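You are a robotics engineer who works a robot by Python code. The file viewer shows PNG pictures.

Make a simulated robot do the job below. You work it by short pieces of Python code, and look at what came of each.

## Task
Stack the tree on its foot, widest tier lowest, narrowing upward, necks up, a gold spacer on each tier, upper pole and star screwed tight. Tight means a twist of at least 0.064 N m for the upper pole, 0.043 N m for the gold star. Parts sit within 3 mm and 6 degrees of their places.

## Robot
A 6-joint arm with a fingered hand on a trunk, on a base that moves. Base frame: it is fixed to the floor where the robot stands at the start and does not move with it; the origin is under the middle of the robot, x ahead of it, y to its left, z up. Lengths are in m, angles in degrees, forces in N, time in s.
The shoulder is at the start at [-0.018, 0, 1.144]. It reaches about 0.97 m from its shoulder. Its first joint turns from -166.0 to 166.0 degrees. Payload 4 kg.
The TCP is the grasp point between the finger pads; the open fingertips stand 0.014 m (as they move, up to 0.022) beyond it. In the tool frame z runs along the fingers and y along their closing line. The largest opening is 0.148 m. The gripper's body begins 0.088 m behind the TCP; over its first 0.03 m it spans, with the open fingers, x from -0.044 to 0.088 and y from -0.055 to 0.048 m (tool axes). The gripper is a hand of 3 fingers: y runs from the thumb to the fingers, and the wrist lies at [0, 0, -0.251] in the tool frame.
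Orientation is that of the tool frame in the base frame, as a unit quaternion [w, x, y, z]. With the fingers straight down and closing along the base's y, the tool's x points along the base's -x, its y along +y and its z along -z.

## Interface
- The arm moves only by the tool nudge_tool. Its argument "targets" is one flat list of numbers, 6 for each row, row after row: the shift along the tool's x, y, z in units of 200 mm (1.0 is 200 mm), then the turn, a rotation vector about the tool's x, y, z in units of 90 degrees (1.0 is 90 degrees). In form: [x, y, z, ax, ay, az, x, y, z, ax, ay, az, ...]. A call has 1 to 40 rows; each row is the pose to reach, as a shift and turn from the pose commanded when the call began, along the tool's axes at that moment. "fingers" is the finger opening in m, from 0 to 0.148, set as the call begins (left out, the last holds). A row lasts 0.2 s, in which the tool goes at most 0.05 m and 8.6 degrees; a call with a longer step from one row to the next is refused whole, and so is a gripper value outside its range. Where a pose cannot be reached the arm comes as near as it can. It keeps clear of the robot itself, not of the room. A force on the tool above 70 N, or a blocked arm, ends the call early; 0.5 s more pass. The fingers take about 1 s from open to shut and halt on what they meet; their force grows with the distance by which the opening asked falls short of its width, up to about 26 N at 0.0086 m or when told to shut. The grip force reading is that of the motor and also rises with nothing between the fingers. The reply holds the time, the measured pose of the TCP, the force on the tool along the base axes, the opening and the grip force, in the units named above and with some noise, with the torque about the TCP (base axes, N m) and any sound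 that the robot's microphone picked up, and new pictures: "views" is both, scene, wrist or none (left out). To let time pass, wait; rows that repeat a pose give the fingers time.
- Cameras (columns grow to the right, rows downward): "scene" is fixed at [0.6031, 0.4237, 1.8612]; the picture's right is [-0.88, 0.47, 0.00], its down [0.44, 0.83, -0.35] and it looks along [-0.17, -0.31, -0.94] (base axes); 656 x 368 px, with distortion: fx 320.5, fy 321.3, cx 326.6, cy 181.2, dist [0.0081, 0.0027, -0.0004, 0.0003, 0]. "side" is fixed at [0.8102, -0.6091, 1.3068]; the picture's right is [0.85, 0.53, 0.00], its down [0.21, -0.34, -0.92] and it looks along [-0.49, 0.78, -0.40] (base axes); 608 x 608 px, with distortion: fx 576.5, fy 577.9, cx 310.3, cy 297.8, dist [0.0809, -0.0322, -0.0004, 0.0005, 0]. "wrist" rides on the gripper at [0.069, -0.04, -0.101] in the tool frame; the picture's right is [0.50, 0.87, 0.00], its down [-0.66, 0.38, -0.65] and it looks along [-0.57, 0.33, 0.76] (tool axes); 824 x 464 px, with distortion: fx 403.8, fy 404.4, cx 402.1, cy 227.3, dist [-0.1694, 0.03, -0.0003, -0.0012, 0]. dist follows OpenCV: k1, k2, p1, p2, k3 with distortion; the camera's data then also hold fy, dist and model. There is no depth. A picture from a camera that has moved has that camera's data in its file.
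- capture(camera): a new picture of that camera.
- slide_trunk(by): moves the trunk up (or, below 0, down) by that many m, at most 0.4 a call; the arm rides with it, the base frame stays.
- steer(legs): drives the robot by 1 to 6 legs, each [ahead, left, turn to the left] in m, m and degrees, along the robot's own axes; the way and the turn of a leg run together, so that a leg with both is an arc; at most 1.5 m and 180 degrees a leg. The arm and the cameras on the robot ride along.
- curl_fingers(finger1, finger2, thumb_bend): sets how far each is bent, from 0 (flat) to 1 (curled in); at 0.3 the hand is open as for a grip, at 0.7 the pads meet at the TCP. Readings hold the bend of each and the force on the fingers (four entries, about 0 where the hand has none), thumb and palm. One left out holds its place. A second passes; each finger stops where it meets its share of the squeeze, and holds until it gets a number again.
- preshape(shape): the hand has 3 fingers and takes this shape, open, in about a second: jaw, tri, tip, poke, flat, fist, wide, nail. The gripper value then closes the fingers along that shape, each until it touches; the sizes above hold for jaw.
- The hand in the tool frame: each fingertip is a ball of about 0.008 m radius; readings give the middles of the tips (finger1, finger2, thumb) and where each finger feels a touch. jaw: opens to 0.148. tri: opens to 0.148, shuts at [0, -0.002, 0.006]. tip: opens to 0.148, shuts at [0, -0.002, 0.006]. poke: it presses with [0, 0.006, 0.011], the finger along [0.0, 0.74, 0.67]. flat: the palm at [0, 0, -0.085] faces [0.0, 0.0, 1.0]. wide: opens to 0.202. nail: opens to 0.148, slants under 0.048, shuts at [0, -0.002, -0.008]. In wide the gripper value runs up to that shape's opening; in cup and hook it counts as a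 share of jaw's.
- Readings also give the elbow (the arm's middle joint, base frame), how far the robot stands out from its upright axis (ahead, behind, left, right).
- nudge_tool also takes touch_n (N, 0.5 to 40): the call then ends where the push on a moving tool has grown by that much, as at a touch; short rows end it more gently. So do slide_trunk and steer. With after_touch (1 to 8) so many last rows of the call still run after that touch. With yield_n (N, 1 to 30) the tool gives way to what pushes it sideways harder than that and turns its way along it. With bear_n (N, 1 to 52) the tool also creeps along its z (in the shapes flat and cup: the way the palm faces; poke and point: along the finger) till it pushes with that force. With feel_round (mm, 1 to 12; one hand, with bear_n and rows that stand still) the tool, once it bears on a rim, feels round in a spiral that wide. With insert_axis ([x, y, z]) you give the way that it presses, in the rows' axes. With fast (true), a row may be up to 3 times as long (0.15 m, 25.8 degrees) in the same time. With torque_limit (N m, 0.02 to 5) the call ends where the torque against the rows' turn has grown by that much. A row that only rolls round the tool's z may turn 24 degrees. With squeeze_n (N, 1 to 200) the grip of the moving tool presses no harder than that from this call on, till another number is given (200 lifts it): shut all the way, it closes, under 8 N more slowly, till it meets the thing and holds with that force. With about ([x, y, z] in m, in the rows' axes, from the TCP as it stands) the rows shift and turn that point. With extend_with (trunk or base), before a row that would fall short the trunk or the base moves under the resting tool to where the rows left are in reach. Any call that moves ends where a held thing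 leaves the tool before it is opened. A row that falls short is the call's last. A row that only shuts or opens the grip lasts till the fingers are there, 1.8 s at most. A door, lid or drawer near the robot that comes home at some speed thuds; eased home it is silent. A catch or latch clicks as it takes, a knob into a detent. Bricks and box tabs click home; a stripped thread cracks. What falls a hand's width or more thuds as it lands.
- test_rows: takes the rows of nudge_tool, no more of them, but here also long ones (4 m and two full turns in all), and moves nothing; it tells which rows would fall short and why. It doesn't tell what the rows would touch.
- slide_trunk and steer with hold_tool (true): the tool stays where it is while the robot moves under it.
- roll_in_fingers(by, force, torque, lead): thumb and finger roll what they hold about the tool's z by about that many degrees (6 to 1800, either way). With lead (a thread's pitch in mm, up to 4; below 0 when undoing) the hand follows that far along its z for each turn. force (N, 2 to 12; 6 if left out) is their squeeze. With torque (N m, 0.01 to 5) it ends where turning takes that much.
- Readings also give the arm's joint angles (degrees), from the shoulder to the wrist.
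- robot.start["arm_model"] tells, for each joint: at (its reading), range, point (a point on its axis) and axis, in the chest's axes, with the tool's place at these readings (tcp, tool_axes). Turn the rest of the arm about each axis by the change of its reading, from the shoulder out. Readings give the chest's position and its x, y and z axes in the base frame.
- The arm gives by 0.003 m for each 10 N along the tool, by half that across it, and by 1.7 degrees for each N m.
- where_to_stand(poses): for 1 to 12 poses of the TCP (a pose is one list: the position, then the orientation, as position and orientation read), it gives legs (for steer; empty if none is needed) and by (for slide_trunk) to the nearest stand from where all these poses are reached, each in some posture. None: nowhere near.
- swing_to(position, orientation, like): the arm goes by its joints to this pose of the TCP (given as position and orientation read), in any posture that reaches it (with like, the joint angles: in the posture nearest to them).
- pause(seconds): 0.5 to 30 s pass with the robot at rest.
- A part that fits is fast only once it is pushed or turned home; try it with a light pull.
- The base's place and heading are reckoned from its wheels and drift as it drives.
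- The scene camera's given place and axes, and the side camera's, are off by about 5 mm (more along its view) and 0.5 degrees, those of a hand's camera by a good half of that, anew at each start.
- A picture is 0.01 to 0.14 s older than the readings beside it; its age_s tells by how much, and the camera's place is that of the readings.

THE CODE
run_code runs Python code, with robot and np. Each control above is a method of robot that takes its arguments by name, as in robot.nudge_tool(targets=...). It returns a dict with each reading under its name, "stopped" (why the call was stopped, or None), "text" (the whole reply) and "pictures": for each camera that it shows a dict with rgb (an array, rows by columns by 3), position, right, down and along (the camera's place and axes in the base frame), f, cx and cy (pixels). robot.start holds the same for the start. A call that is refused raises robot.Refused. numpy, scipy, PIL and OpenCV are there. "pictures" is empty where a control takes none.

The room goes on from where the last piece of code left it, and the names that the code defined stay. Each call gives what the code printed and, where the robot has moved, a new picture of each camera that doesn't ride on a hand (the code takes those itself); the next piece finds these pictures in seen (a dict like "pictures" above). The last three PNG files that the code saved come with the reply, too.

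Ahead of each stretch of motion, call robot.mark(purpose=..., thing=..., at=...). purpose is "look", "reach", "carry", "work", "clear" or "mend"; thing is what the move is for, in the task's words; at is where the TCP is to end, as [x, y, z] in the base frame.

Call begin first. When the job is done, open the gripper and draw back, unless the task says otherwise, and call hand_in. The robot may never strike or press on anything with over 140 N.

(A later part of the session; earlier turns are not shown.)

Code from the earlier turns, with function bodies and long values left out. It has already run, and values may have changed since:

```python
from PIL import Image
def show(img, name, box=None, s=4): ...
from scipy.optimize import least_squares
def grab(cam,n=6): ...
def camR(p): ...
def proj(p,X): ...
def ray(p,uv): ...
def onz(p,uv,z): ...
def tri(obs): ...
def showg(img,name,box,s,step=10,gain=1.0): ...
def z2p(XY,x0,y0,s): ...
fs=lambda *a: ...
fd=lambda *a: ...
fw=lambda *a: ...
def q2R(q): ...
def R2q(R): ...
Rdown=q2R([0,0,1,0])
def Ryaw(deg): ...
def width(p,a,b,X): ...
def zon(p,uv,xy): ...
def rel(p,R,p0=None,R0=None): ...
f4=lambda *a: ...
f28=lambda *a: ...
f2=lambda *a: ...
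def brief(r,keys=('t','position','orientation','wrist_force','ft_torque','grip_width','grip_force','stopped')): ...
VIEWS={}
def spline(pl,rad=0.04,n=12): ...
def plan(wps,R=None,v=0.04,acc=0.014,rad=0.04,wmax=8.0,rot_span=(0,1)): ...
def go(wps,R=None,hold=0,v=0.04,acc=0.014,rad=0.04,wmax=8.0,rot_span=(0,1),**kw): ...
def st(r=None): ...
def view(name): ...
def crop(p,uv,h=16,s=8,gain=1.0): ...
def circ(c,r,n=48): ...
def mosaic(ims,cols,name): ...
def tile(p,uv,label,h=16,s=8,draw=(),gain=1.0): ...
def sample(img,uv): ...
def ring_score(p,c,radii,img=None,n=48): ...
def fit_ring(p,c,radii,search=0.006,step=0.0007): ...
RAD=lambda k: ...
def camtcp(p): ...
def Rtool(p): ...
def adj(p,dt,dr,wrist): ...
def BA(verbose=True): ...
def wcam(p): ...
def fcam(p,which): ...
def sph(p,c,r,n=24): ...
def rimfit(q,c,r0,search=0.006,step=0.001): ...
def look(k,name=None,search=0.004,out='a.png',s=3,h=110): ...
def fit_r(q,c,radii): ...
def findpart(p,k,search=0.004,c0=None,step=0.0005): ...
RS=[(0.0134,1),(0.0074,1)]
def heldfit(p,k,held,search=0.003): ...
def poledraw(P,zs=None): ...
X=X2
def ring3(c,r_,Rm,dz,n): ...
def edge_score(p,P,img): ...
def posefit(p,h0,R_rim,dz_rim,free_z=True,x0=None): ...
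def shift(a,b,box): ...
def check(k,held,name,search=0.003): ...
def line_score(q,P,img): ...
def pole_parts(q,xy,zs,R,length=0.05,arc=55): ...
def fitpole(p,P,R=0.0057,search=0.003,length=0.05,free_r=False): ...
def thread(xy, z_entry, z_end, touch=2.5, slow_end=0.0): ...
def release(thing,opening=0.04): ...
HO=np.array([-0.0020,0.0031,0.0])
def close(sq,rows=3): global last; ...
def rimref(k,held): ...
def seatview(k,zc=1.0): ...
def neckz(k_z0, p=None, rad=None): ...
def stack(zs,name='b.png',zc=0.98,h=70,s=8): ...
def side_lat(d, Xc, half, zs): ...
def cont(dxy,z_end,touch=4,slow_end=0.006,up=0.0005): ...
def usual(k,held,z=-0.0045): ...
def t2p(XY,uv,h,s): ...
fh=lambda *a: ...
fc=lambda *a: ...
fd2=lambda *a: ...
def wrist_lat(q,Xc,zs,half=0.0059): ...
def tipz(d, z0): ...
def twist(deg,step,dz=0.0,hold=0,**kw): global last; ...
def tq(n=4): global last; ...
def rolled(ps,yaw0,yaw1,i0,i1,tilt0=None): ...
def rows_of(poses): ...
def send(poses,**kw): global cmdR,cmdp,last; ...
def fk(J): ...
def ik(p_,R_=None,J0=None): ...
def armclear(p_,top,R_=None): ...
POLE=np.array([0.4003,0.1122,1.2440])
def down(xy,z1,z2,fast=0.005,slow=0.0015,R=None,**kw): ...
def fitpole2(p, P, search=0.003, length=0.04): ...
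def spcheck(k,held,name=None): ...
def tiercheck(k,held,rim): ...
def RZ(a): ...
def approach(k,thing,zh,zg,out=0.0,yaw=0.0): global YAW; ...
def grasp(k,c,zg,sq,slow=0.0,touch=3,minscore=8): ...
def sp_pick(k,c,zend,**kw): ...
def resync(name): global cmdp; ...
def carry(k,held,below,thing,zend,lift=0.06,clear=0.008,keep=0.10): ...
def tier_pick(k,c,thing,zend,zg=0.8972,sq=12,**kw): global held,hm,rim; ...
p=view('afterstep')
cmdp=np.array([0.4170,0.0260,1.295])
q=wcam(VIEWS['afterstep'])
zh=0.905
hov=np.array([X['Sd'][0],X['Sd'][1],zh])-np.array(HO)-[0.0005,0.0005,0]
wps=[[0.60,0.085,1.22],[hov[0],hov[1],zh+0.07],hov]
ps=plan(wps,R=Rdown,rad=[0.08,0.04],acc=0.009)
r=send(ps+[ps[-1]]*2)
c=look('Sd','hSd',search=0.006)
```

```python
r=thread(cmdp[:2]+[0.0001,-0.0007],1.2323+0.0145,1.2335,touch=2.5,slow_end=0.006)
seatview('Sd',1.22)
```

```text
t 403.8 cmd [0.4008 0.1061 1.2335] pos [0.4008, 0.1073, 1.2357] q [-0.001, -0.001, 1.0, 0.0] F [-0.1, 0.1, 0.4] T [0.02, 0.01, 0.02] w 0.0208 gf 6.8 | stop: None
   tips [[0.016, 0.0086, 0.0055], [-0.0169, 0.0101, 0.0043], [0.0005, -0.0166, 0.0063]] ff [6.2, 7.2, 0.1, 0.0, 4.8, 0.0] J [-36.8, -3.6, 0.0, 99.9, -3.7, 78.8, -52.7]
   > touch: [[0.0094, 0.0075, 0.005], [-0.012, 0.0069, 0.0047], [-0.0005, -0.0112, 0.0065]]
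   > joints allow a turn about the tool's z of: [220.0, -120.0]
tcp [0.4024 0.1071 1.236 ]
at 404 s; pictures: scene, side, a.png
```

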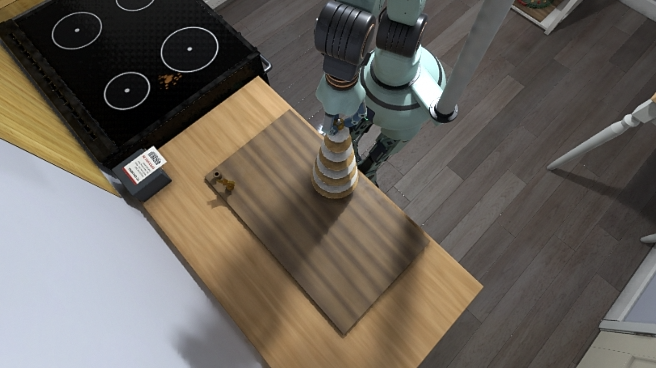

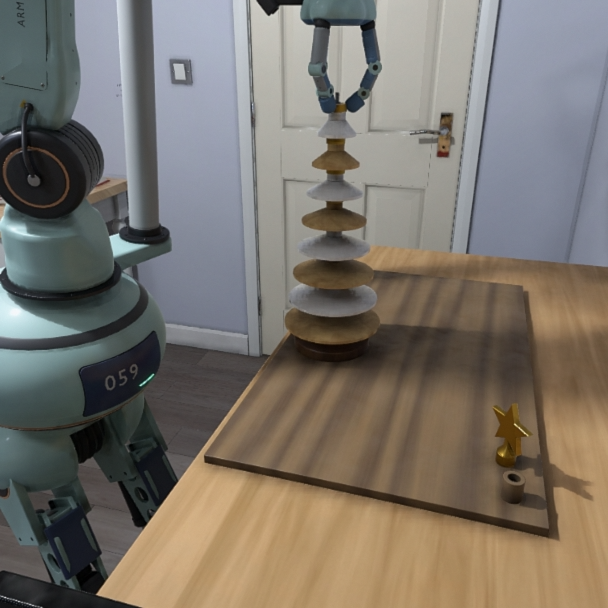

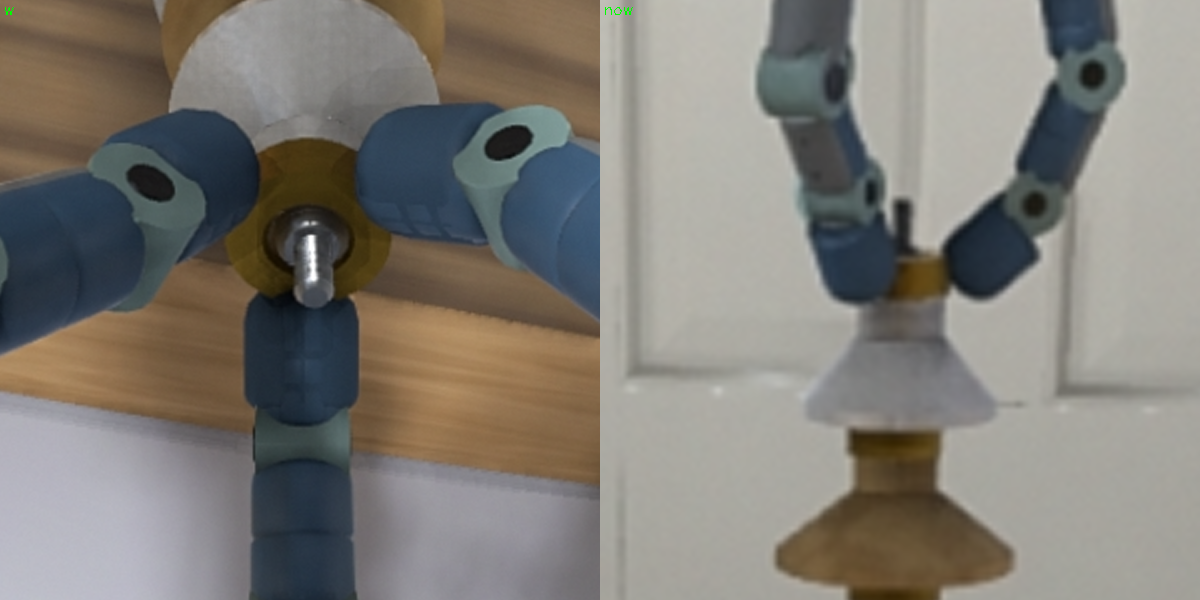

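```python
SEAT=(cmdp.copy(),camtcp(VIEWS['sSd']).copy())
release('gold spacer',0.06)
YAW=-35.0
star=np.array([0.7127-0.001,-0.0243+0.0008,0.874])
hov=np.r_[star[:2],0.975]-RZ(YAW).apply(HO)-[0.0005,0.001,0]
robot.mark(purpose='reach',thing='gold star',at=[float(hov[0]),float(hov[1]),0.878])
a=cmdp.copy(); u=(hov-a)[:2]; u/=np.linalg.norm(u)
wps=[[a[0],a[1],1.297],[*(a[:2]+u*0.20),1.27],[hov[0],hov[1],hov[2]+0.06],hov]
r=go(wps,R=Ryaw(YAW),rad=[0.025,0.06,0.04],hold=2,acc=0.009,rot_span=(0.2,0.85)); st()
p=view('hstar'); q=wcam(p); print(camtcp(p))
d=fcam(grab('side',3),'side')
mosaic([tile(q,proj(q,star+[0,0,0.03])[0],'star',100,3,[circ(star,0.011,24),circ(star-[0,0,0.01],0.011,24)],1.2),tile(d,proj(d,star+[0,0,0.05])[0],'side',60,5)],2,'a.png')
stack([1.221,1.231],zc=1.215,h=35,s=10)
```

```text
released: w 0.0589 F [0.2, -0.2, 0.8] []
t 409.1 cmd [ 0.7111 -0.0282  0.975 ] pos [0.7117, -0.028, 0.9752] q [-0.002, 0.3, 0.954, -0.001] F [0.2, -0.5, -0.7] T [0.01, 0.02, 0.0] w 0.0589 gf 0.1 | stop: None
   tips [[0.0323, 0.0198, 0.0057], [-0.0329, 0.0192, 0.006], [0.0, -0.0375, 0.006]] ff [0.0, 0.1, 0.0, 0.0, 0.0, 0.1] J [-7.5, 45.8, 0.0, 64.0, -0.9, 64.2, -47.3]
   > mean force: [-0.29, -0.37, -0.27]
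   > joints allow a turn about the tool's z of: [220.0, -120.0]
[ 0.711  -0.0271  0.9773]
at 409 s; pictures: scene, side, a.png, b.png
```

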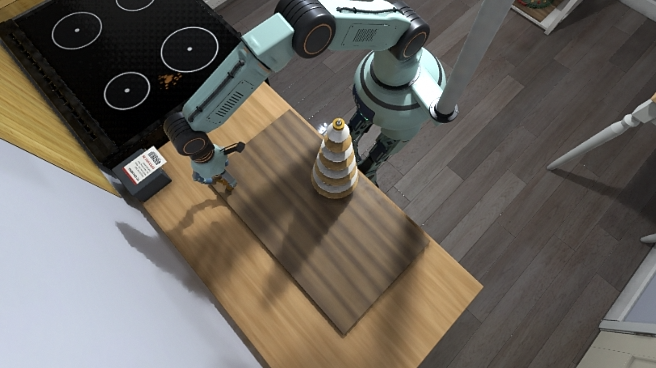

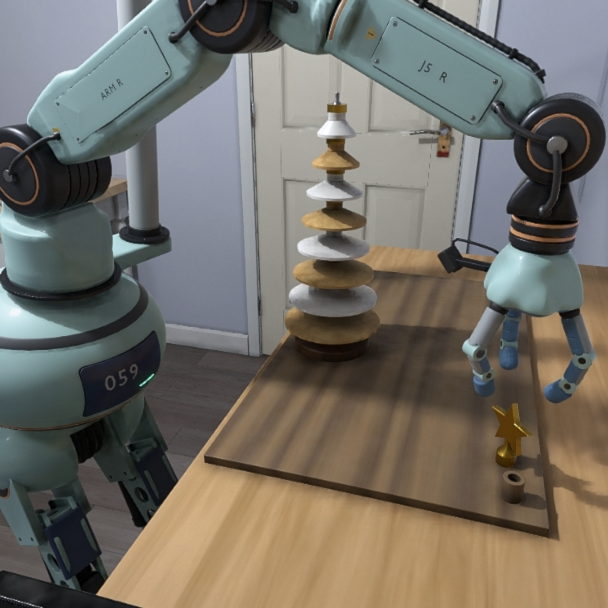

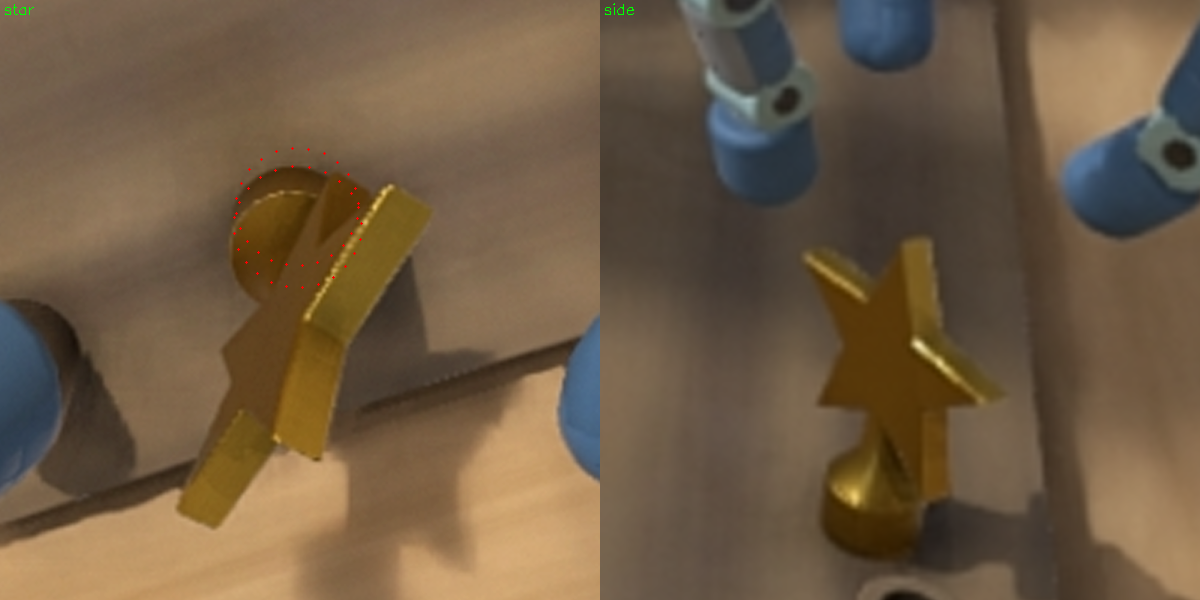

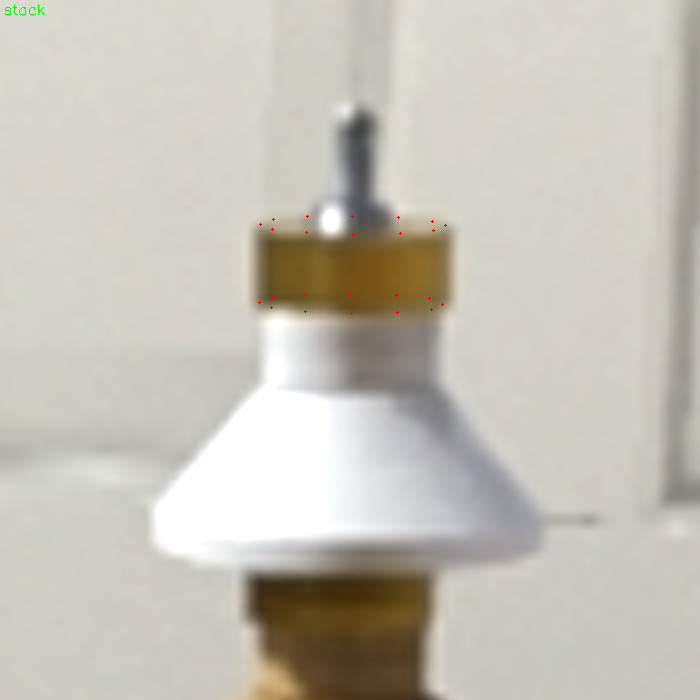

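```python
uv0=proj(q,star+[0,0,0.03])[0]
def T2uv(pts,uv0,h,s,dx=0): return (np.array(pts,float)-[dx,0]+0.5)/s-h+uv0
rim=onz(q,T2uv([(230,245),(234,222),(248,203),(270,193),(291,191),(308,194),(236,274),(250,293),(262,301)],uv0,100,3),0.874)
def fitc(P,r=None):
    f=(lambda x: np.linalg.norm(P[:,:2]-x[:2],axis=1)-(x[2] if r is None else r))
    o=least_squares(f,np.r_[P[:,:2].mean(0),0.011]); return o.x,np.abs(o.fun).max()
print(fitc(rim),fitc(rim,0.011))
bot=onz(q,T2uv([(237,199),(250,180),(270,170),(292,167),(312,169),(328,176)],uv0,100,3),0.864); print(fitc(bot,0.011))
uv1=proj(d,star+[0,0,0.05])[0]
for nm,a_,b_ in (('top',(298,449),(917,240)),('near arm',(410,198),(815,253)),('far arm',(198,519),(992,398))):
    print(nm,tri([(q,T2uv([a_],uv0,100,3)[0]),(d,T2uv([b_],uv1,60,5,600)[0])]))
print('top on z',onz(q,T2uv([(298,449)],uv0,100,3),0.9406))
print('arms on z',onz(q,T2uv([(410,198),(198,519)],uv0,100,3),0.9195))
```

```text
(array([ 0.7155, -0.0252,  0.0107]), np.float64(0.0003438418526316902)) (array([ 0.7157, -0.0249,  0.011 ]), np.float64(0.0004162379735680004))
(array([ 0.7149, -0.0247,  0.011 ]), np.float64(0.00023037917090252408))
top (array([ 0.7144, -0.0248,  0.9419]), [array([-1.3, -2.3]), array([ 0.9, -0.3])])
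near arm (array([ 0.6903, -0.0078,  0.9196]), [array([-1.3, -2.5]), array([ 1. , -0.2])])
far arm (array([ 0.7377, -0.0424,  0.9206]), [array([-1.6, -2.9]), array([ 1.4, -0.5])])
top on z [[ 0.7162 -0.0245  0.9406]]
arms on z [[ 0.6914 -0.0073  0.9195]
 [ 0.7401 -0.042   0.9195]]
at 409 s; pictures: none, as the robot has not moved
```

```python
star=np.array([0.7150,-0.0248,0.874]); X['star']=star
e=(star-camtcp(p)-RZ(YAW).apply(HO))[:2]; print(e)
xy=cmdp[:2]+0.9*e
r=go([[*xy,0.960],[*xy,0.900]],R=Ryaw(YAW),rad=0.008,acc=0.006,hold=2); st()
p=view('h2star'); q=wcam(p); print(camtcp(p))
c,s_=fit_ring(q,star,[(0.0108,1)],0.003,0.00025); print(c,s_,'off mm',(c-camtcp(p)-RZ(YAW).apply(HO))[:2]*1e3)
d=fcam(grab('side',3),'side')
mosaic([tile(q,(410,232),'star',150,2,[circ(c,0.0108,24),circ(c-[0,0,0.01],0.0108,24)],1.2),tile(d,proj(d,star+[0,0,0.04])[0],'side',75,4)],2,'a.png')
```

```text
[ 0.0038 -0.0014]
t 411.0 cmd [ 0.7145 -0.0295  0.9   ] pos [0.7149, -0.0284, 0.8995] q [-0.002, 0.3, 0.954, -0.001] F [0.4, -0.8, -0.1] T [0.03, 0.0, -0.02] w 0.0589 gf 0.0 | stop: None
   tips [[0.0323, 0.0198, 0.0057], [-0.0329, 0.0192, 0.006], [0.0, -0.0375, 0.006]] ff [0.0, 0.0, 0.0, 0.0, 0.1, 0.0] J [-7.4, 52.0, 0.0, 65.0, -1.0, 57.0, -47.3]
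   > mean force: [-0.51, 0.3, 0.05]
   > joints allow a turn about the tool's z of: [220.0, -120.0]
[ 0.7133 -0.0278  0.9013]
[ 0.7165 -0.026   0.874 ] 4.283820629119873 off mm [ 2.9689 -1.8893]
at 411 s; pictures: scene, side, a.png
```

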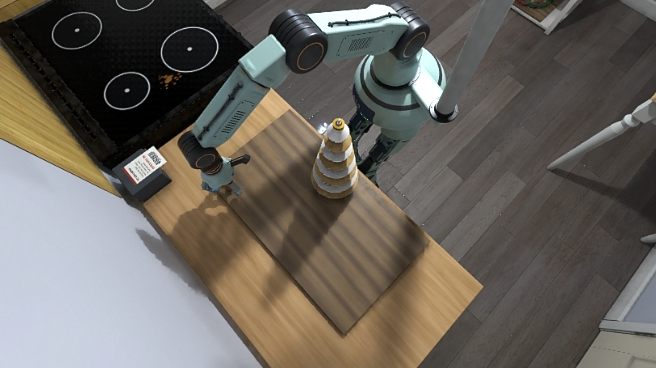

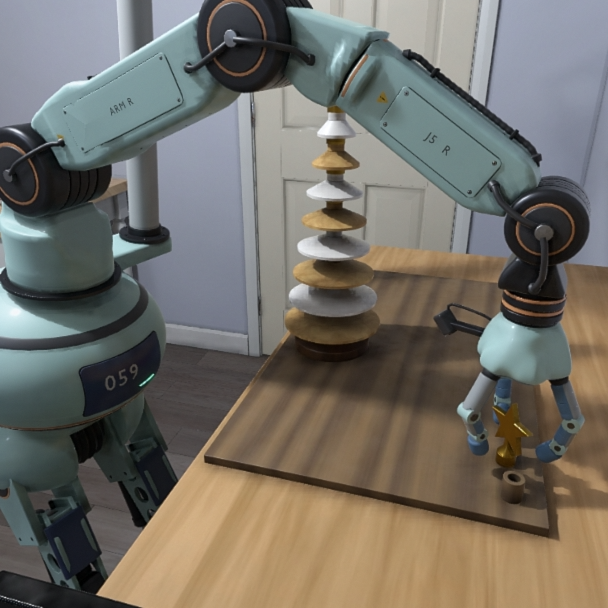

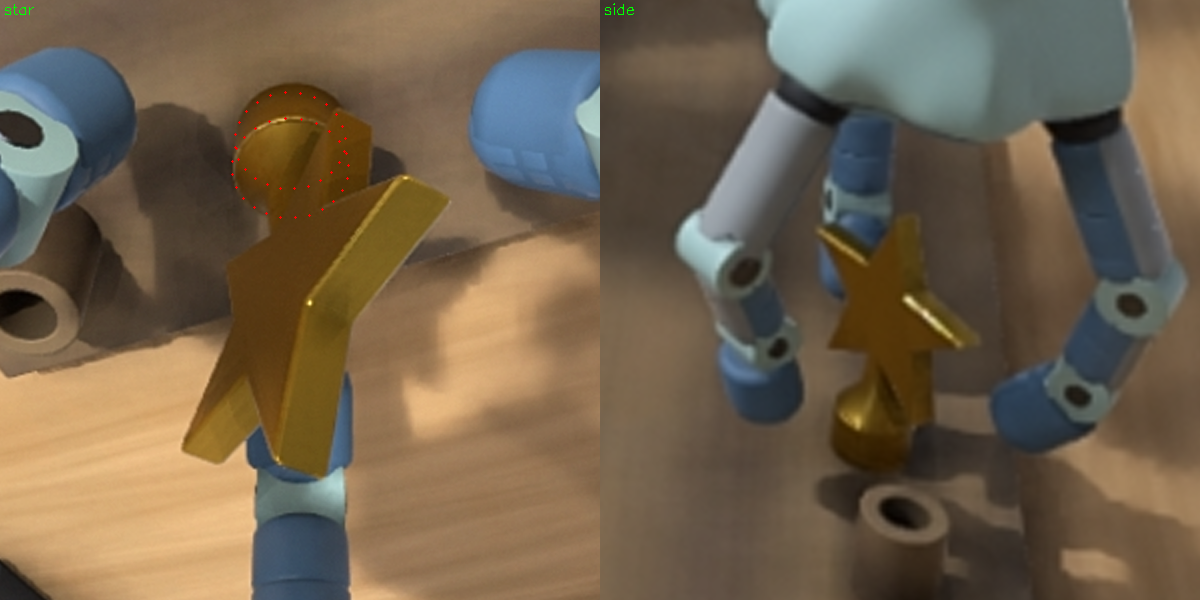

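```python
r=down(cmdp[:2]+[0.0013,-0.0014],0.8825,0.8755,R=Ryaw(YAW),touch_n=2,fingers=0.05); st()
p=view('gstar'); q=wcam(p); print(camtcp(p))
c,s_=fit_ring(q,np.array([0.7155,-0.026,0.875]),[(0.0108,1)],0.003,0.00025); print(c,s_,'off mm',(c-camtcp(p)-RZ(YAW).apply(HO))[:2]*1e3)
d=fcam(grab('side',3),'side')
mosaic([tile(q,(410,232),'star',150,2,[circ(c,0.0108,24),circ(c-[0,0,0.011],0.0108,24)],1.2),tile(d,proj(d,star+[0,0,0.03])[0],'side',60,5)],2,'a.png')
```

```text
t 413.4 cmd [ 0.7158 -0.0309  0.8785] pos [0.7158, -0.0318, 0.8771] q [-0.002, 0.3, 0.954, -0.001] F [-0.4, 0.5, 0.5] T [0.0, -0.04, 0.0] w 0.0502 gf 0.0 | stop: stopped in row 9: the force on the tool changed by as much as was asked; the commanded pose now lies on the row's line, as far along as the tool got
   tips [[0.0286, 0.0159, 0.0059], [-0.0279, 0.0166, 0.0056], [-0.0001, -0.0326, 0.0053]] ff [0.1, 0.4, 0.1, 0.1, 0.0, 0.1] J [-7.1, 54.2, 0.0, 64.6, -1.0, 55.2, -47.5]
   > touch: [-, [-0.0276, 0.0169, 0.015], -]
   > joints allow a turn about the tool's z of: [220.0, -120.0]
   > stopped in row 9: the force on the tool changed by as much as was asked; the commanded pose now lies on the row's line, as far along as the tool got
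[ 0.7142 -0.0301  0.8785]
[ 0.7148 -0.0256  0.875 ] 4.472679615020752 off mm [0.4566 0.7909]
at 413 s; pictures: scene, side, a.png
```

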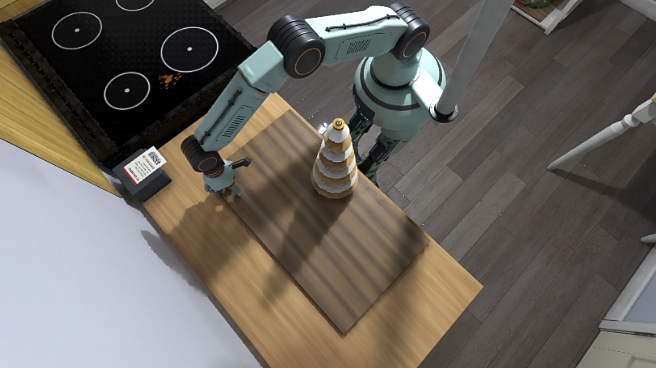

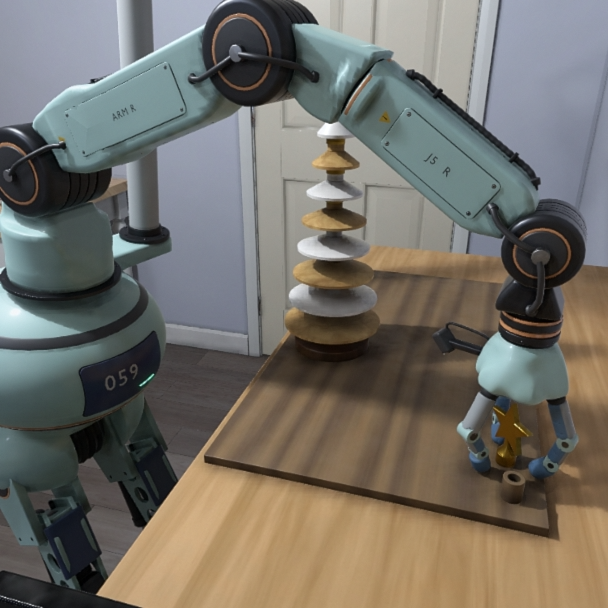

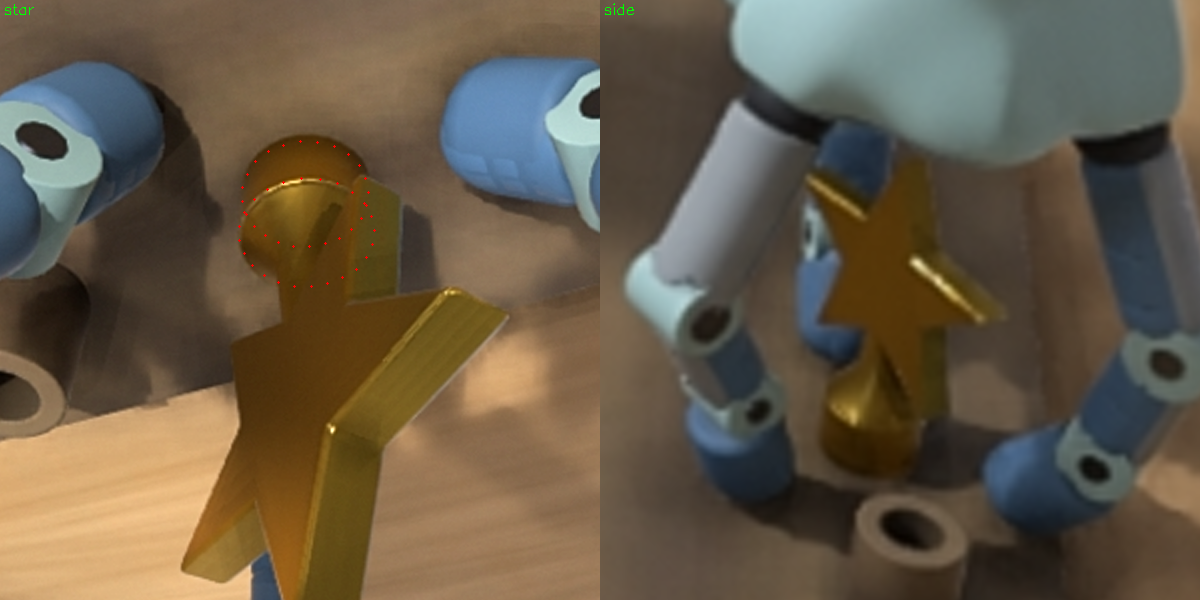

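```python
close(7.5)
p=view('cstar'); q=wcam(p); print(camtcp(p))
c,s_=fit_ring(q,c,[(0.0108,1)],0.004,0.00025); print(c,s_,'held',(c-camtcp(p)))
d=fcam(grab('side',3),'side')
mosaic([tile(q,(410,232),'star',150,2,[circ(c,0.0108,24),circ(c-[0,0,0.011],0.0108,24)],1.2),tile(d,proj(d,star+[0,0,0.03])[0],'side',60,5)],2,'a.png')
```

```text
t 415.4 cmd [ 0.7158 -0.0309  0.8785] pos [0.7156, -0.0318, 0.8771] q [-0.002, 0.3, 0.954, -0.001] F [0.7, 0.0, 0.1] T [0.04, -0.01, 0.03] w 0.0162 gf 5.4 | stop: None
   tips [[0.0138, 0.0082, 0.0058], [-0.0144, 0.0085, 0.0063], [-0.0002, -0.0172, 0.0059]] ff [6.5, 5.4, 0.1, 0.0, 5.6, 0.1] J [-7.1, 54.2, 0.0, 64.6, -1.0, 55.2, -47.5]
   > mean force: [0.55, -0.05, 1.04]
   > touch: [[0.0088, 0.0065, 0.0078], [-0.0084, 0.0064, 0.0058], [-0.0007, -0.0109, 0.0063]]
   > joints allow a turn about the tool's z of: [220.0, -120.0]
[ 0.7139 -0.0301  0.8785]
[ 0.7155 -0.0269  0.875 ] 4.207119464874268 held [ 0.0015  0.0031 -0.0035]
at 415 s; pictures: scene, side, a.png
```

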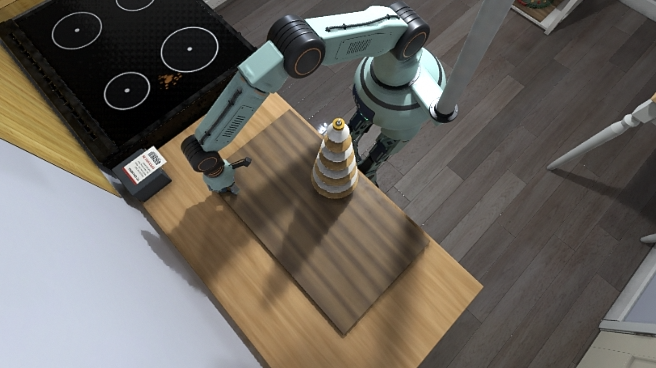

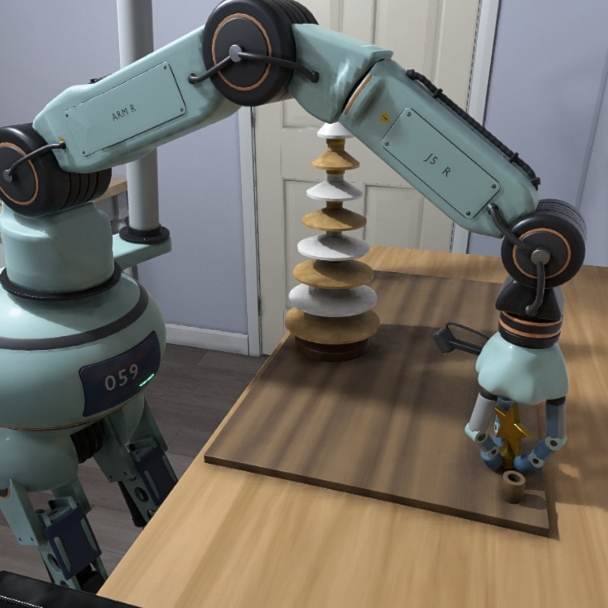

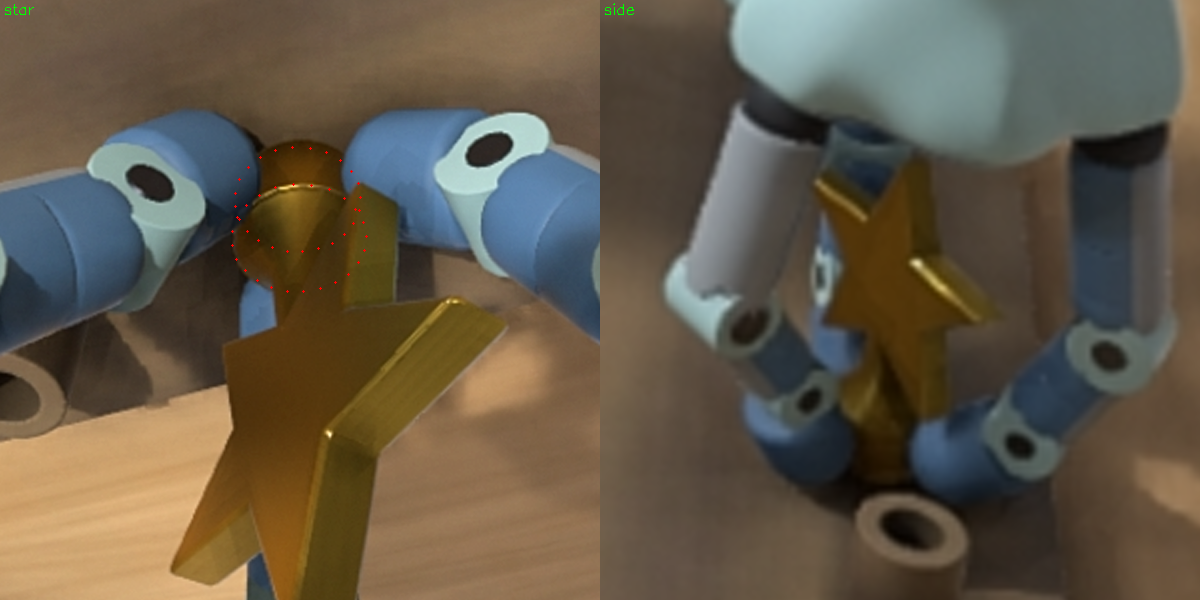

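```python
hs=RZ(-YAW).apply(c-camtcp(p)); print(hs)
hov=carry('star',hs+[0,0.0005,0],0.0145,'gold star',1.25,lift=0.12,keep=0.11)
p=view('ostar'); q=wcam(p); print('tcp-cmd',camtcp(p)-cmdp)
c,s_=fit_ring(q,camtcp(p)+hs,[(0.0108,1)],0.003,0.00025); print(c,s_,'held',(c-camtcp(p)))
sp,s2=fit_ring(q,np.array([POLE[0],POLE[1],1.231]),RS,0.004,0.00025); print('spacer',sp,s2,'star-spacer mm',(c-sp)[:2]*1e3)
d=fcam(grab('side',4),'side')
ax=np.array([[POLE[0],POLE[1],z] for z in np.arange(1.214,1.345,0.01)])
mosaic([tile(q,(410,170),'star',100,3,[circ(c,0.0108,24),circ(c-[0,0,0.012],0.0108,24),circ(sp,0.0134,24)],1.2),tile(d,proj(d,POLE+[0,0,0.035])[0],'side',50,6,[ax])],2,'a.png')
Image.fromarray(tile(d,proj(d,POLE+[0,0,0.012])[0],'side',30,12,[ax])).save('b.png')
```

```text
[-0.0005  0.0035 -0.0035]
t 420.2 cmd [0.4008 0.1082 1.2665] pos [0.4006, 0.1085, 1.266] q [-0.003, 0.001, 1.0, 0.003] F [1.2, 0.7, 0.1] T [-0.01, 0.0, -0.01] w 0.0162 gf 5.3 | stop: None
   tips [[0.0138, 0.0082, 0.0058], [-0.0144, 0.0085, 0.0063], [-0.0002, -0.0157, 0.0055]] ff [6.2, 5.5, 0.0, 0.1, 5.5, 0.0] J [-37.3, -3.8, 0.0, 95.0, -3.5, 83.8, -52.4]
   > touch: [[0.0091, 0.0061, 0.0061], [-0.0096, 0.0059, 0.0056], [0.0001, -0.0116, 0.0062]]
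   > joints allow a turn about the tool's z of: [220.0, -120.0]
tcp-cmd [0.0009 0.0013 0.0017]
[0.4021 0.1144 1.2647] 4.059290885925293 held [ 0.0004  0.0049 -0.0035]
spacer [0.402  0.1131 1.231 ] 7.7965497970581055 star-spacer mm [0.1122 1.2865]
at 420 s; pictures: scene, side, a.png, b.png
```

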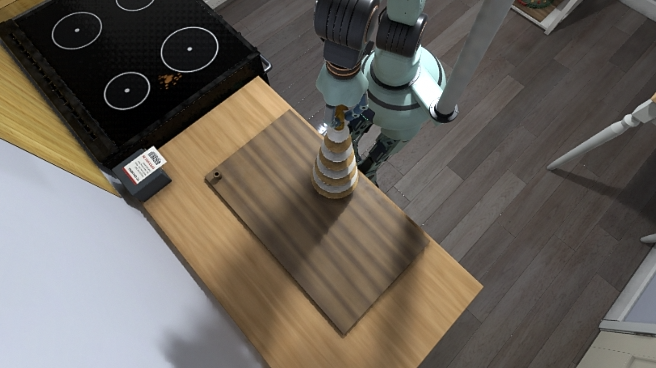

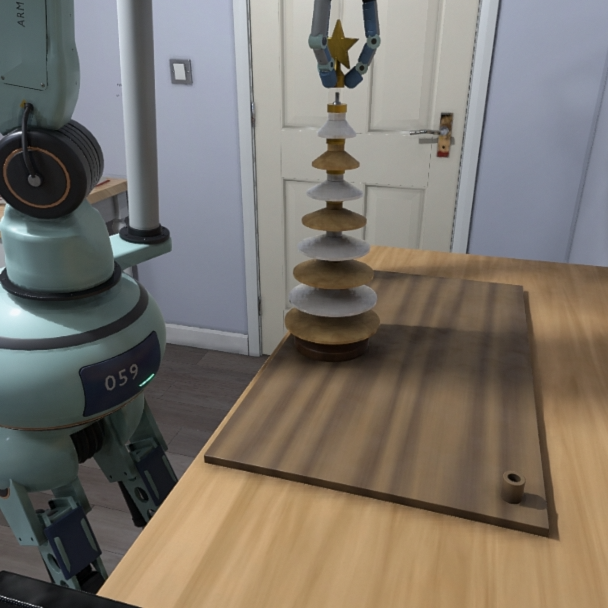

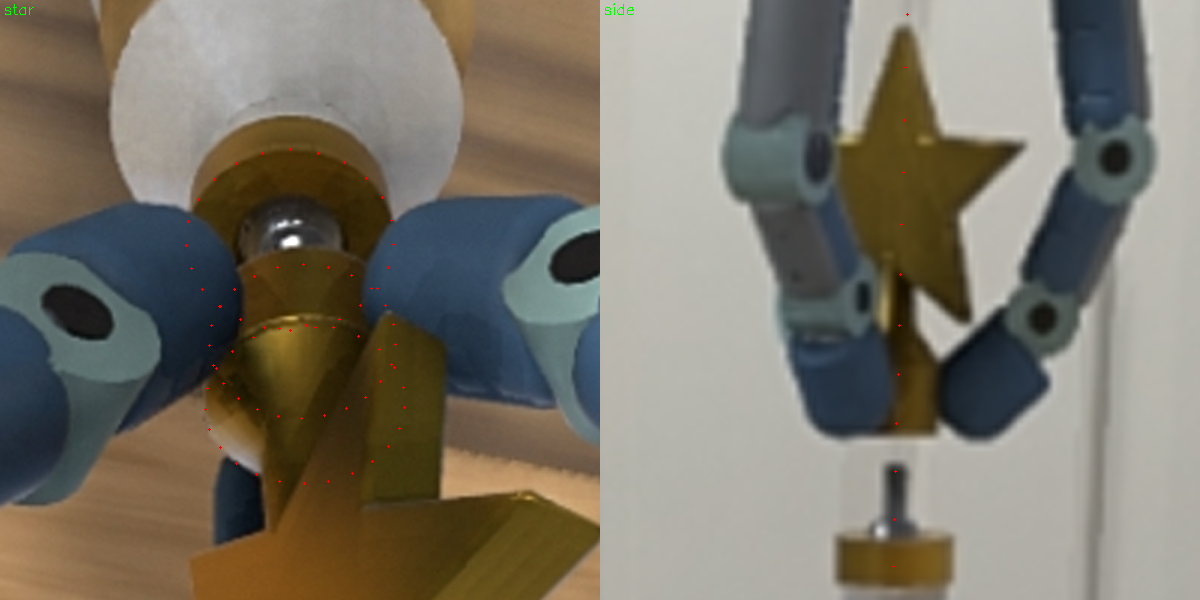

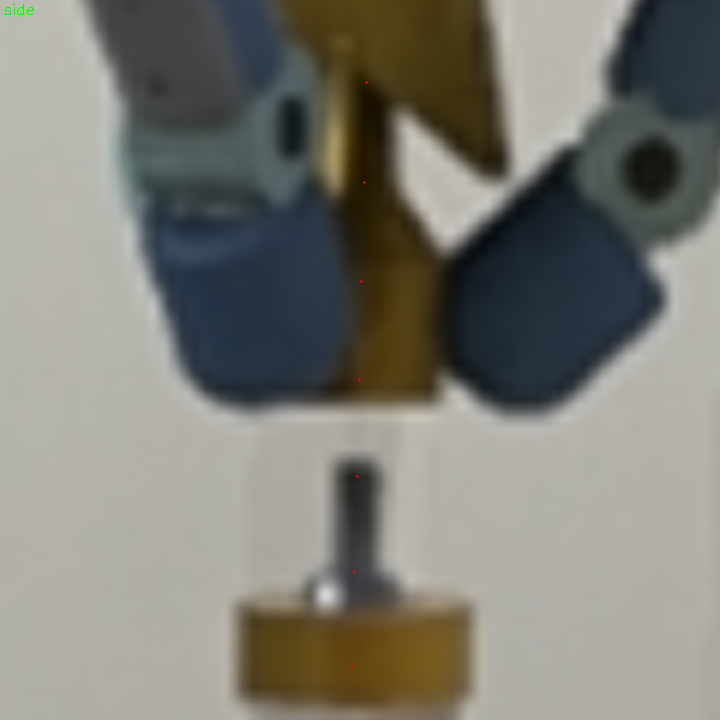

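```python
d=fcam(grab('side',8),'side')
print('stud',side_lat(d,POLE,0.003,[1.238,1.240,1.242]))
print('spacer',side_lat(d,POLE,0.0134,[1.224,1.227]))
print('base',side_lat(d,POLE,0.0100,[1.2525,1.2535,1.2545,1.256]))
print('stem',side_lat(d,POLE,0.004,[1.274,1.276,1.278,1.280]))
print('top',side_lat(d,POLE,0.0045,[1.312,1.315]),side_lat(d,POLE,0.003,[1.319,1.322]))
p=grab('wrist',6); q=wcam(p); t=camtcp(p); print(t)
Image.fromarray(tile(q,(410,170),'w',60,8,[],1.5)).save('a.png')
p0=wcam(VIEWS['gstar']); 
for r_ in (0.0098,0.0102,0.0106,0.011):
    for z_ in (0.874,0.876,0.878):
        print(r_,z_,fit_ring(p0,np.array([0.714,-0.0256,z_]),[(r_,1)],0.003,0.00025))
```

```text
stud [[-2.3507  2.4933]
 [-2.2981  2.4522]
 [-2.3796  2.4382]]
spacer [[-13.1415  13.6863]
 [-13.1538  13.5931]]
base [[-11.0951  10.9966]
 [ -6.9076   9.8324]
 [ -6.6357   9.6699]
 [ -6.9366   9.1931]]
stem [[-2.3964  3.9733]
 [-2.4442  3.5116]
 [-2.4178  3.4543]
 [-3.2917  3.6583]]
top [[-7.907   7.5913]
 [-7.5367  6.7196]] [[-6.1957  5.3023]
 [-5.4935  4.0405]]
[0.4017 0.1095 1.2682]
0.0098 0.874 (array([ 0.7147, -0.0266,  0.874 ]), np.float64(4.412029266357422))
0.0098 0.876 (array([ 0.7134, -0.0263,  0.876 ]), np.float64(4.3948774337768555))
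0.0098 0.878 (array([ 0.7119, -0.0259,  0.878 ]), np.float64(4.36511754989624))
0.0102 0.874 (array([ 0.7148, -0.026 ,  0.874 ]), np.float64(4.366758346557617))
0.0102 0.876 (array([ 0.7138, -0.0262,  0.876 ]), np.float64(4.501622676849365))
0.0102 0.878 (array([ 0.7125, -0.026 ,  0.878 ]), np.float64(4.500365734100342))
0.0106 0.874 (array([ 0.7155, -0.0262,  0.874 ]), np.float64(4.501480579376221))
0.0106 0.876 (array([ 0.7142, -0.026 ,  0.876 ]), np.float64(4.453572750091553))
0.0106 0.878 (array([ 0.7126, -0.0255,  0.878 ]), np.float64(4.521272659301758))
0.011 0.874 (array([ 0.7156, -0.0256,  0.874 ]), np.float64(4.510984420776367))
0.011 0.876 (array([ 0.7143, -0.0255,  0.876 ]), np.float64(4.600039958953857))
0.011 0.878 (array([ 0.713 , -0.0253,  0.878 ]), np.float64(4.574257850646973))
at 420 s; pictures: a.png
```

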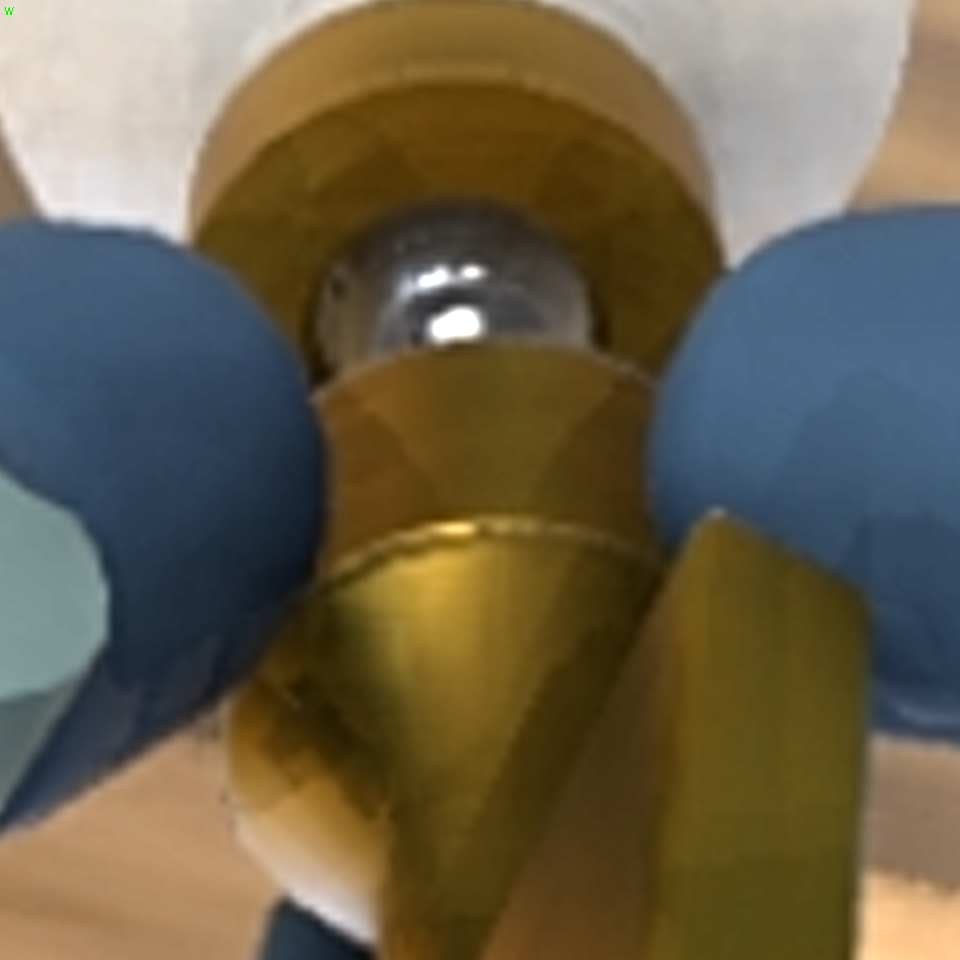

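```python
xy=cmdp[:2]+[0.0011,-0.0004]
r=send([(np.r_[xy,z],Rdown) for z in (1.2650,1.2635,1.2625)]); st()
def starcheck(zs):
    d=fcam(grab('side',6),'side'); p=view('k'); q=wcam(p); print('tcp',camtcp(p),'cmd',cmdp)
    print('base',side_lat(d,POLE,0.0100,zs)[:,1],'spacer',side_lat(d,POLE,0.0134,[1.224,1.227]).mean())
    mosaic([tile(q,(410,170),'w',50,6,[],1.5),tile(d,proj(d,POLE+[0,0,0.006])[0],'side',25,12,[ax])],2,'a.png'); return d
d=starcheck([1.2495,1.2505,1.252])
```

```text
t 421.1 cmd [0.4019 0.1078 1.2625] pos [0.4034, 0.1097, 1.2628] q [-0.003, 0.001, 1.0, 0.003] F [0.1, -0.4, 0.5] T [0.04, 0.03, 0.01] w 0.0162 gf 5.4 | stop: None
   tips [[0.0138, 0.0082, 0.0058], [-0.0144, 0.0085, 0.0063], [-0.0002, -0.0157, 0.0055]] ff [6.3, 5.5, 0.0, 0.1, 5.4, 0.1] J [-37.0, -3.6, 0.0, 95.4, -3.5, 83.2, -52.7]
   > touch: [[0.0084, 0.006, 0.0053], [-0.0091, 0.0055, 0.0064], [0.0006, -0.0101, 0.0067]]
   > joints allow a turn about the tool's z of: [220.0, -120.0]
tcp [0.4025 0.1093 1.2637] cmd [0.4019 0.1078 1.2625]
base [11.9114 12.5473 11.4679] spacer 0.24463348830585252
at 421 s; pictures: scene, side, a.png
```

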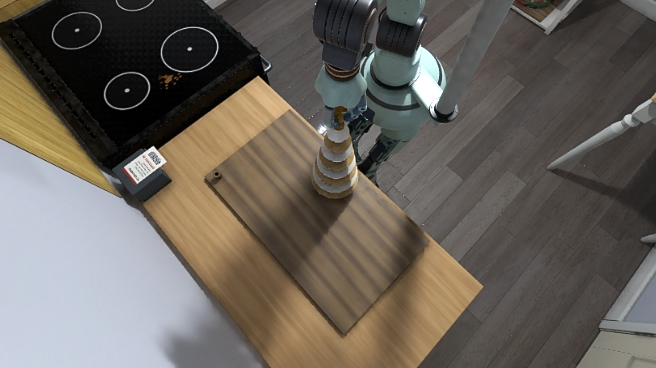

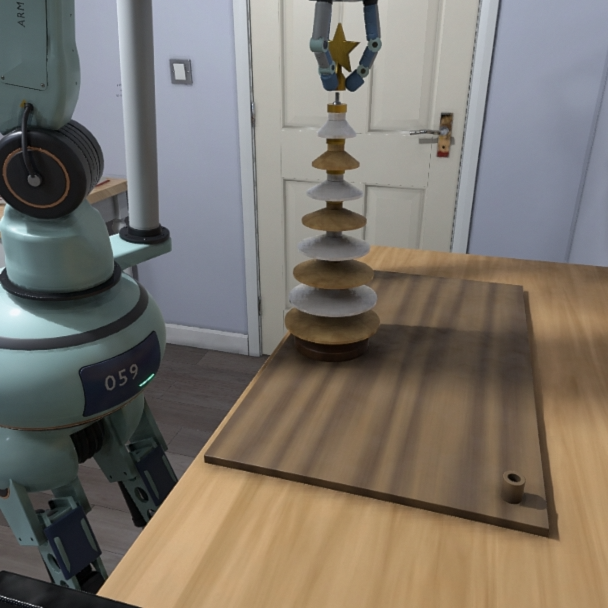

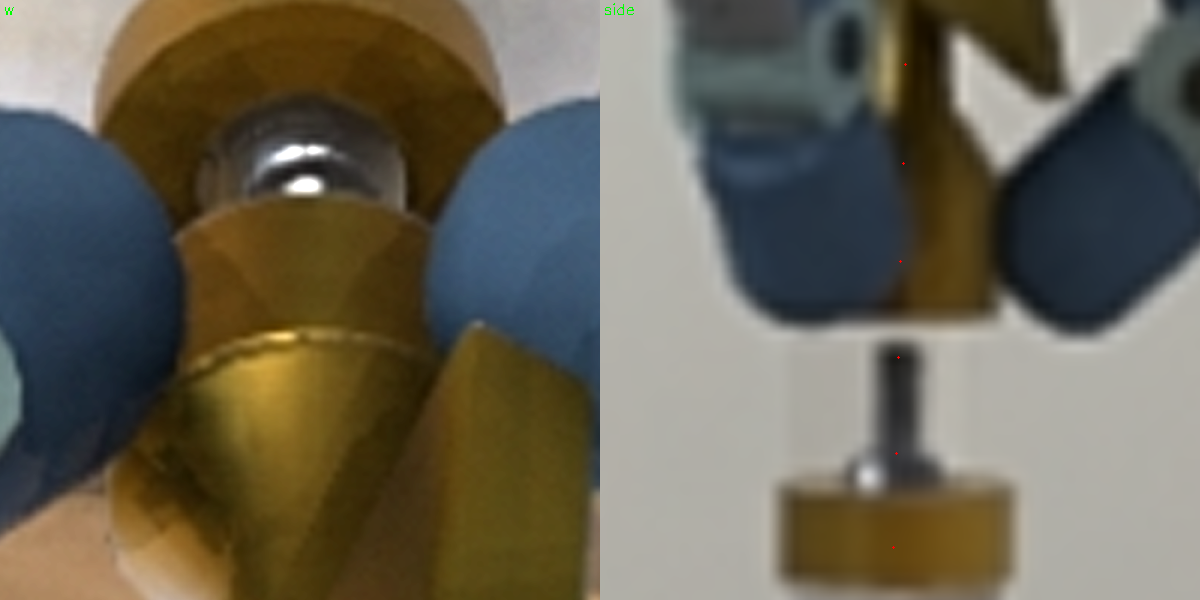

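```python
xy=cmdp[:2]+[-0.0003,-0.0002]
r=send([(np.r_[xy,z],Rdown) for z in np.arange(1.2610,1.2455,-0.0015)],touch_n=1.8); st()
d=starcheck([1.240,1.242,1.244])
```

```text
t 423.4 cmd [0.4016 0.1076 1.2514] pos [0.4014, 0.1083, 1.2509] q [-0.003, 0.001, 1.0, 0.003] F [0.1, -0.3, -1.1] T [0.01, 0.0, 0.0] w 0.0166 gf 5.4 | stop: stopped in row 9: the force on the tool changed by as much as was asked; the commanded pose now lies on the row's line, as far along as the tool got
   tips [[0.0138, 0.0082, 0.0058], [-0.0144, 0.0085, 0.0063], [-0.0002, -0.0157, 0.0055]] ff [6.2, 5.1, 0.0, 0.0, 5.4, 0.1] J [-37.0, -3.6, 0.0, 97.2, -3.5, 81.4, -52.6]
   > touch: [[0.0087, 0.006, 0.0058], [-0.0084, 0.0061, 0.0059], [-0.0007, -0.0103, 0.0061]]
   > joints allow a turn about the tool's z of: [220.0, -120.0]
   > stopped in row 9: the force on the tool changed by as much as was asked; the commanded pose now lies on the row's line, as far along as the tool got
tcp [0.4016 0.1076 1.2514] cmd [0.4016 0.1076 1.2514]
base [11.9479 10.2314  9.3814] spacer 0.2734542503747006
at 423 s; pictures: scene, side, a.png
```

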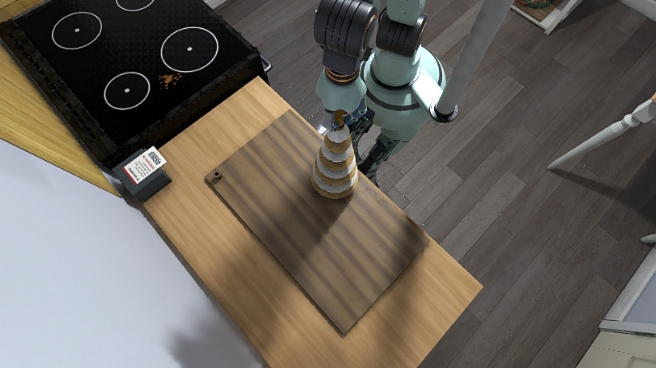

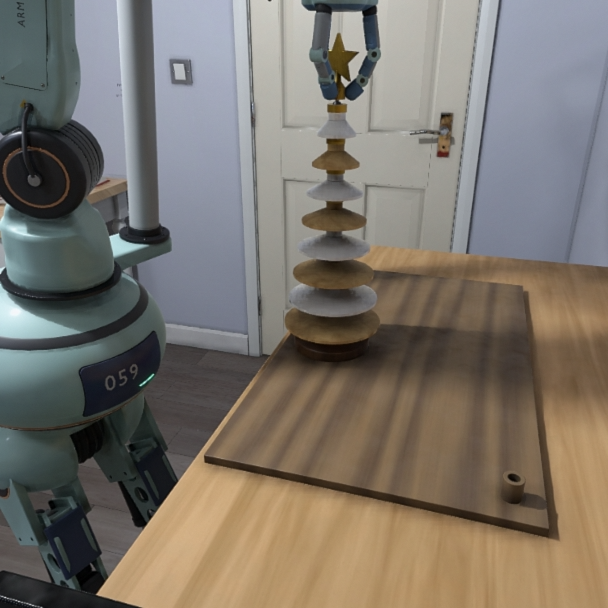

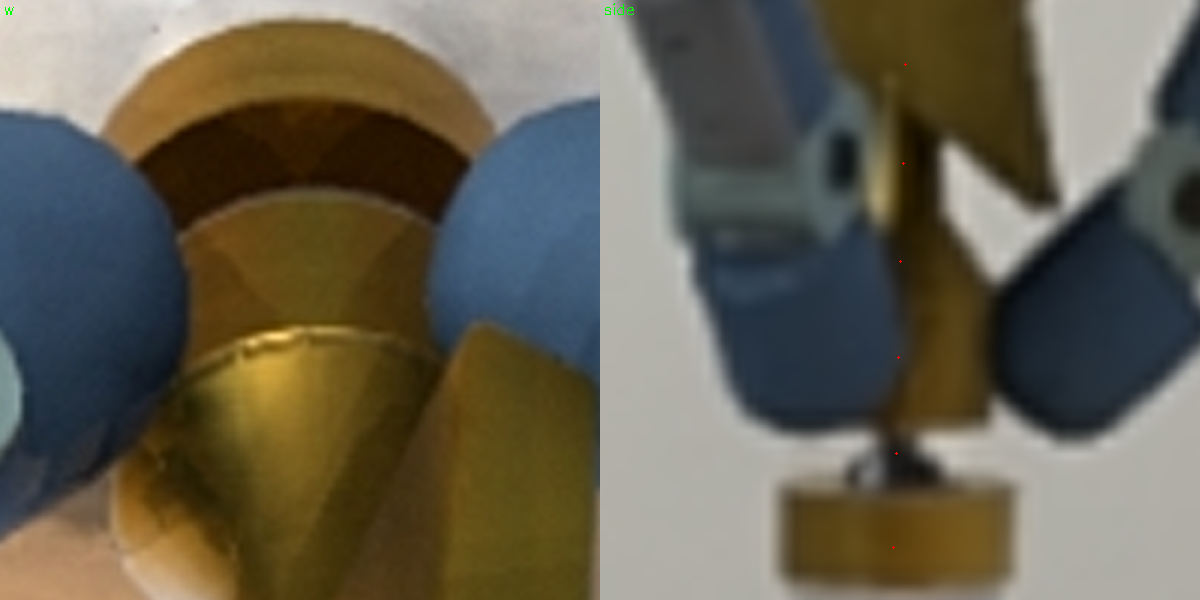

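```python
robot.mark(purpose='work',thing='gold star',at=[0.4016,0.1076,1.248])
r=twist(200,20,dz=0.0007,torque_limit=0.09); st()
def starview(name='a.png'):
    d=fcam(grab('side',4),'side'); p=view('k'); q=wcam(p); print('tcp',camtcp(p),'spacer lat',side_lat(d,POLE,0.0134,[1.224,1.227]).mean())
    mosaic([tile(q,(410,232),'w',150,2,[],1.3),tile(d,proj(d,POLE+[0,0,0.025])[0],'side',50,6,[ax])],2,name); return d
d=starview()
```

```text
t 425.9 cmd [0.4016 0.1076 1.2514] pos [0.4022, 0.1083, 1.2509] q [-0.002, 0.984, -0.175, -0.001] F [1.0, 2.5, -2.1] T [0.03, -0.01, 0.0] w 0.0148 gf 6.9 | stop: None
   tips [[0.0134, 0.0069, 0.006], [-0.0144, 0.0085, 0.0063], [-0.0002, -0.0157, 0.0055]] ff [7.3, 7.0, 0.1, 0.1, 6.6, 0.0] J [-36.9, -3.7, 0.0, 97.3, -3.5, 81.2, 147.3]
   > touch: [[0.0073, 0.0046, 0.0068], [-0.0085, 0.005, 0.0062], [-0.0012, -0.0114, 0.0062]]
   > joints allow a turn about the tool's z of: [20.0, -320.0]
tcp [0.4022 0.1123 1.2513] spacer lat 0.22618600156135793
at 426 s; pictures: scene, side, a.png
```

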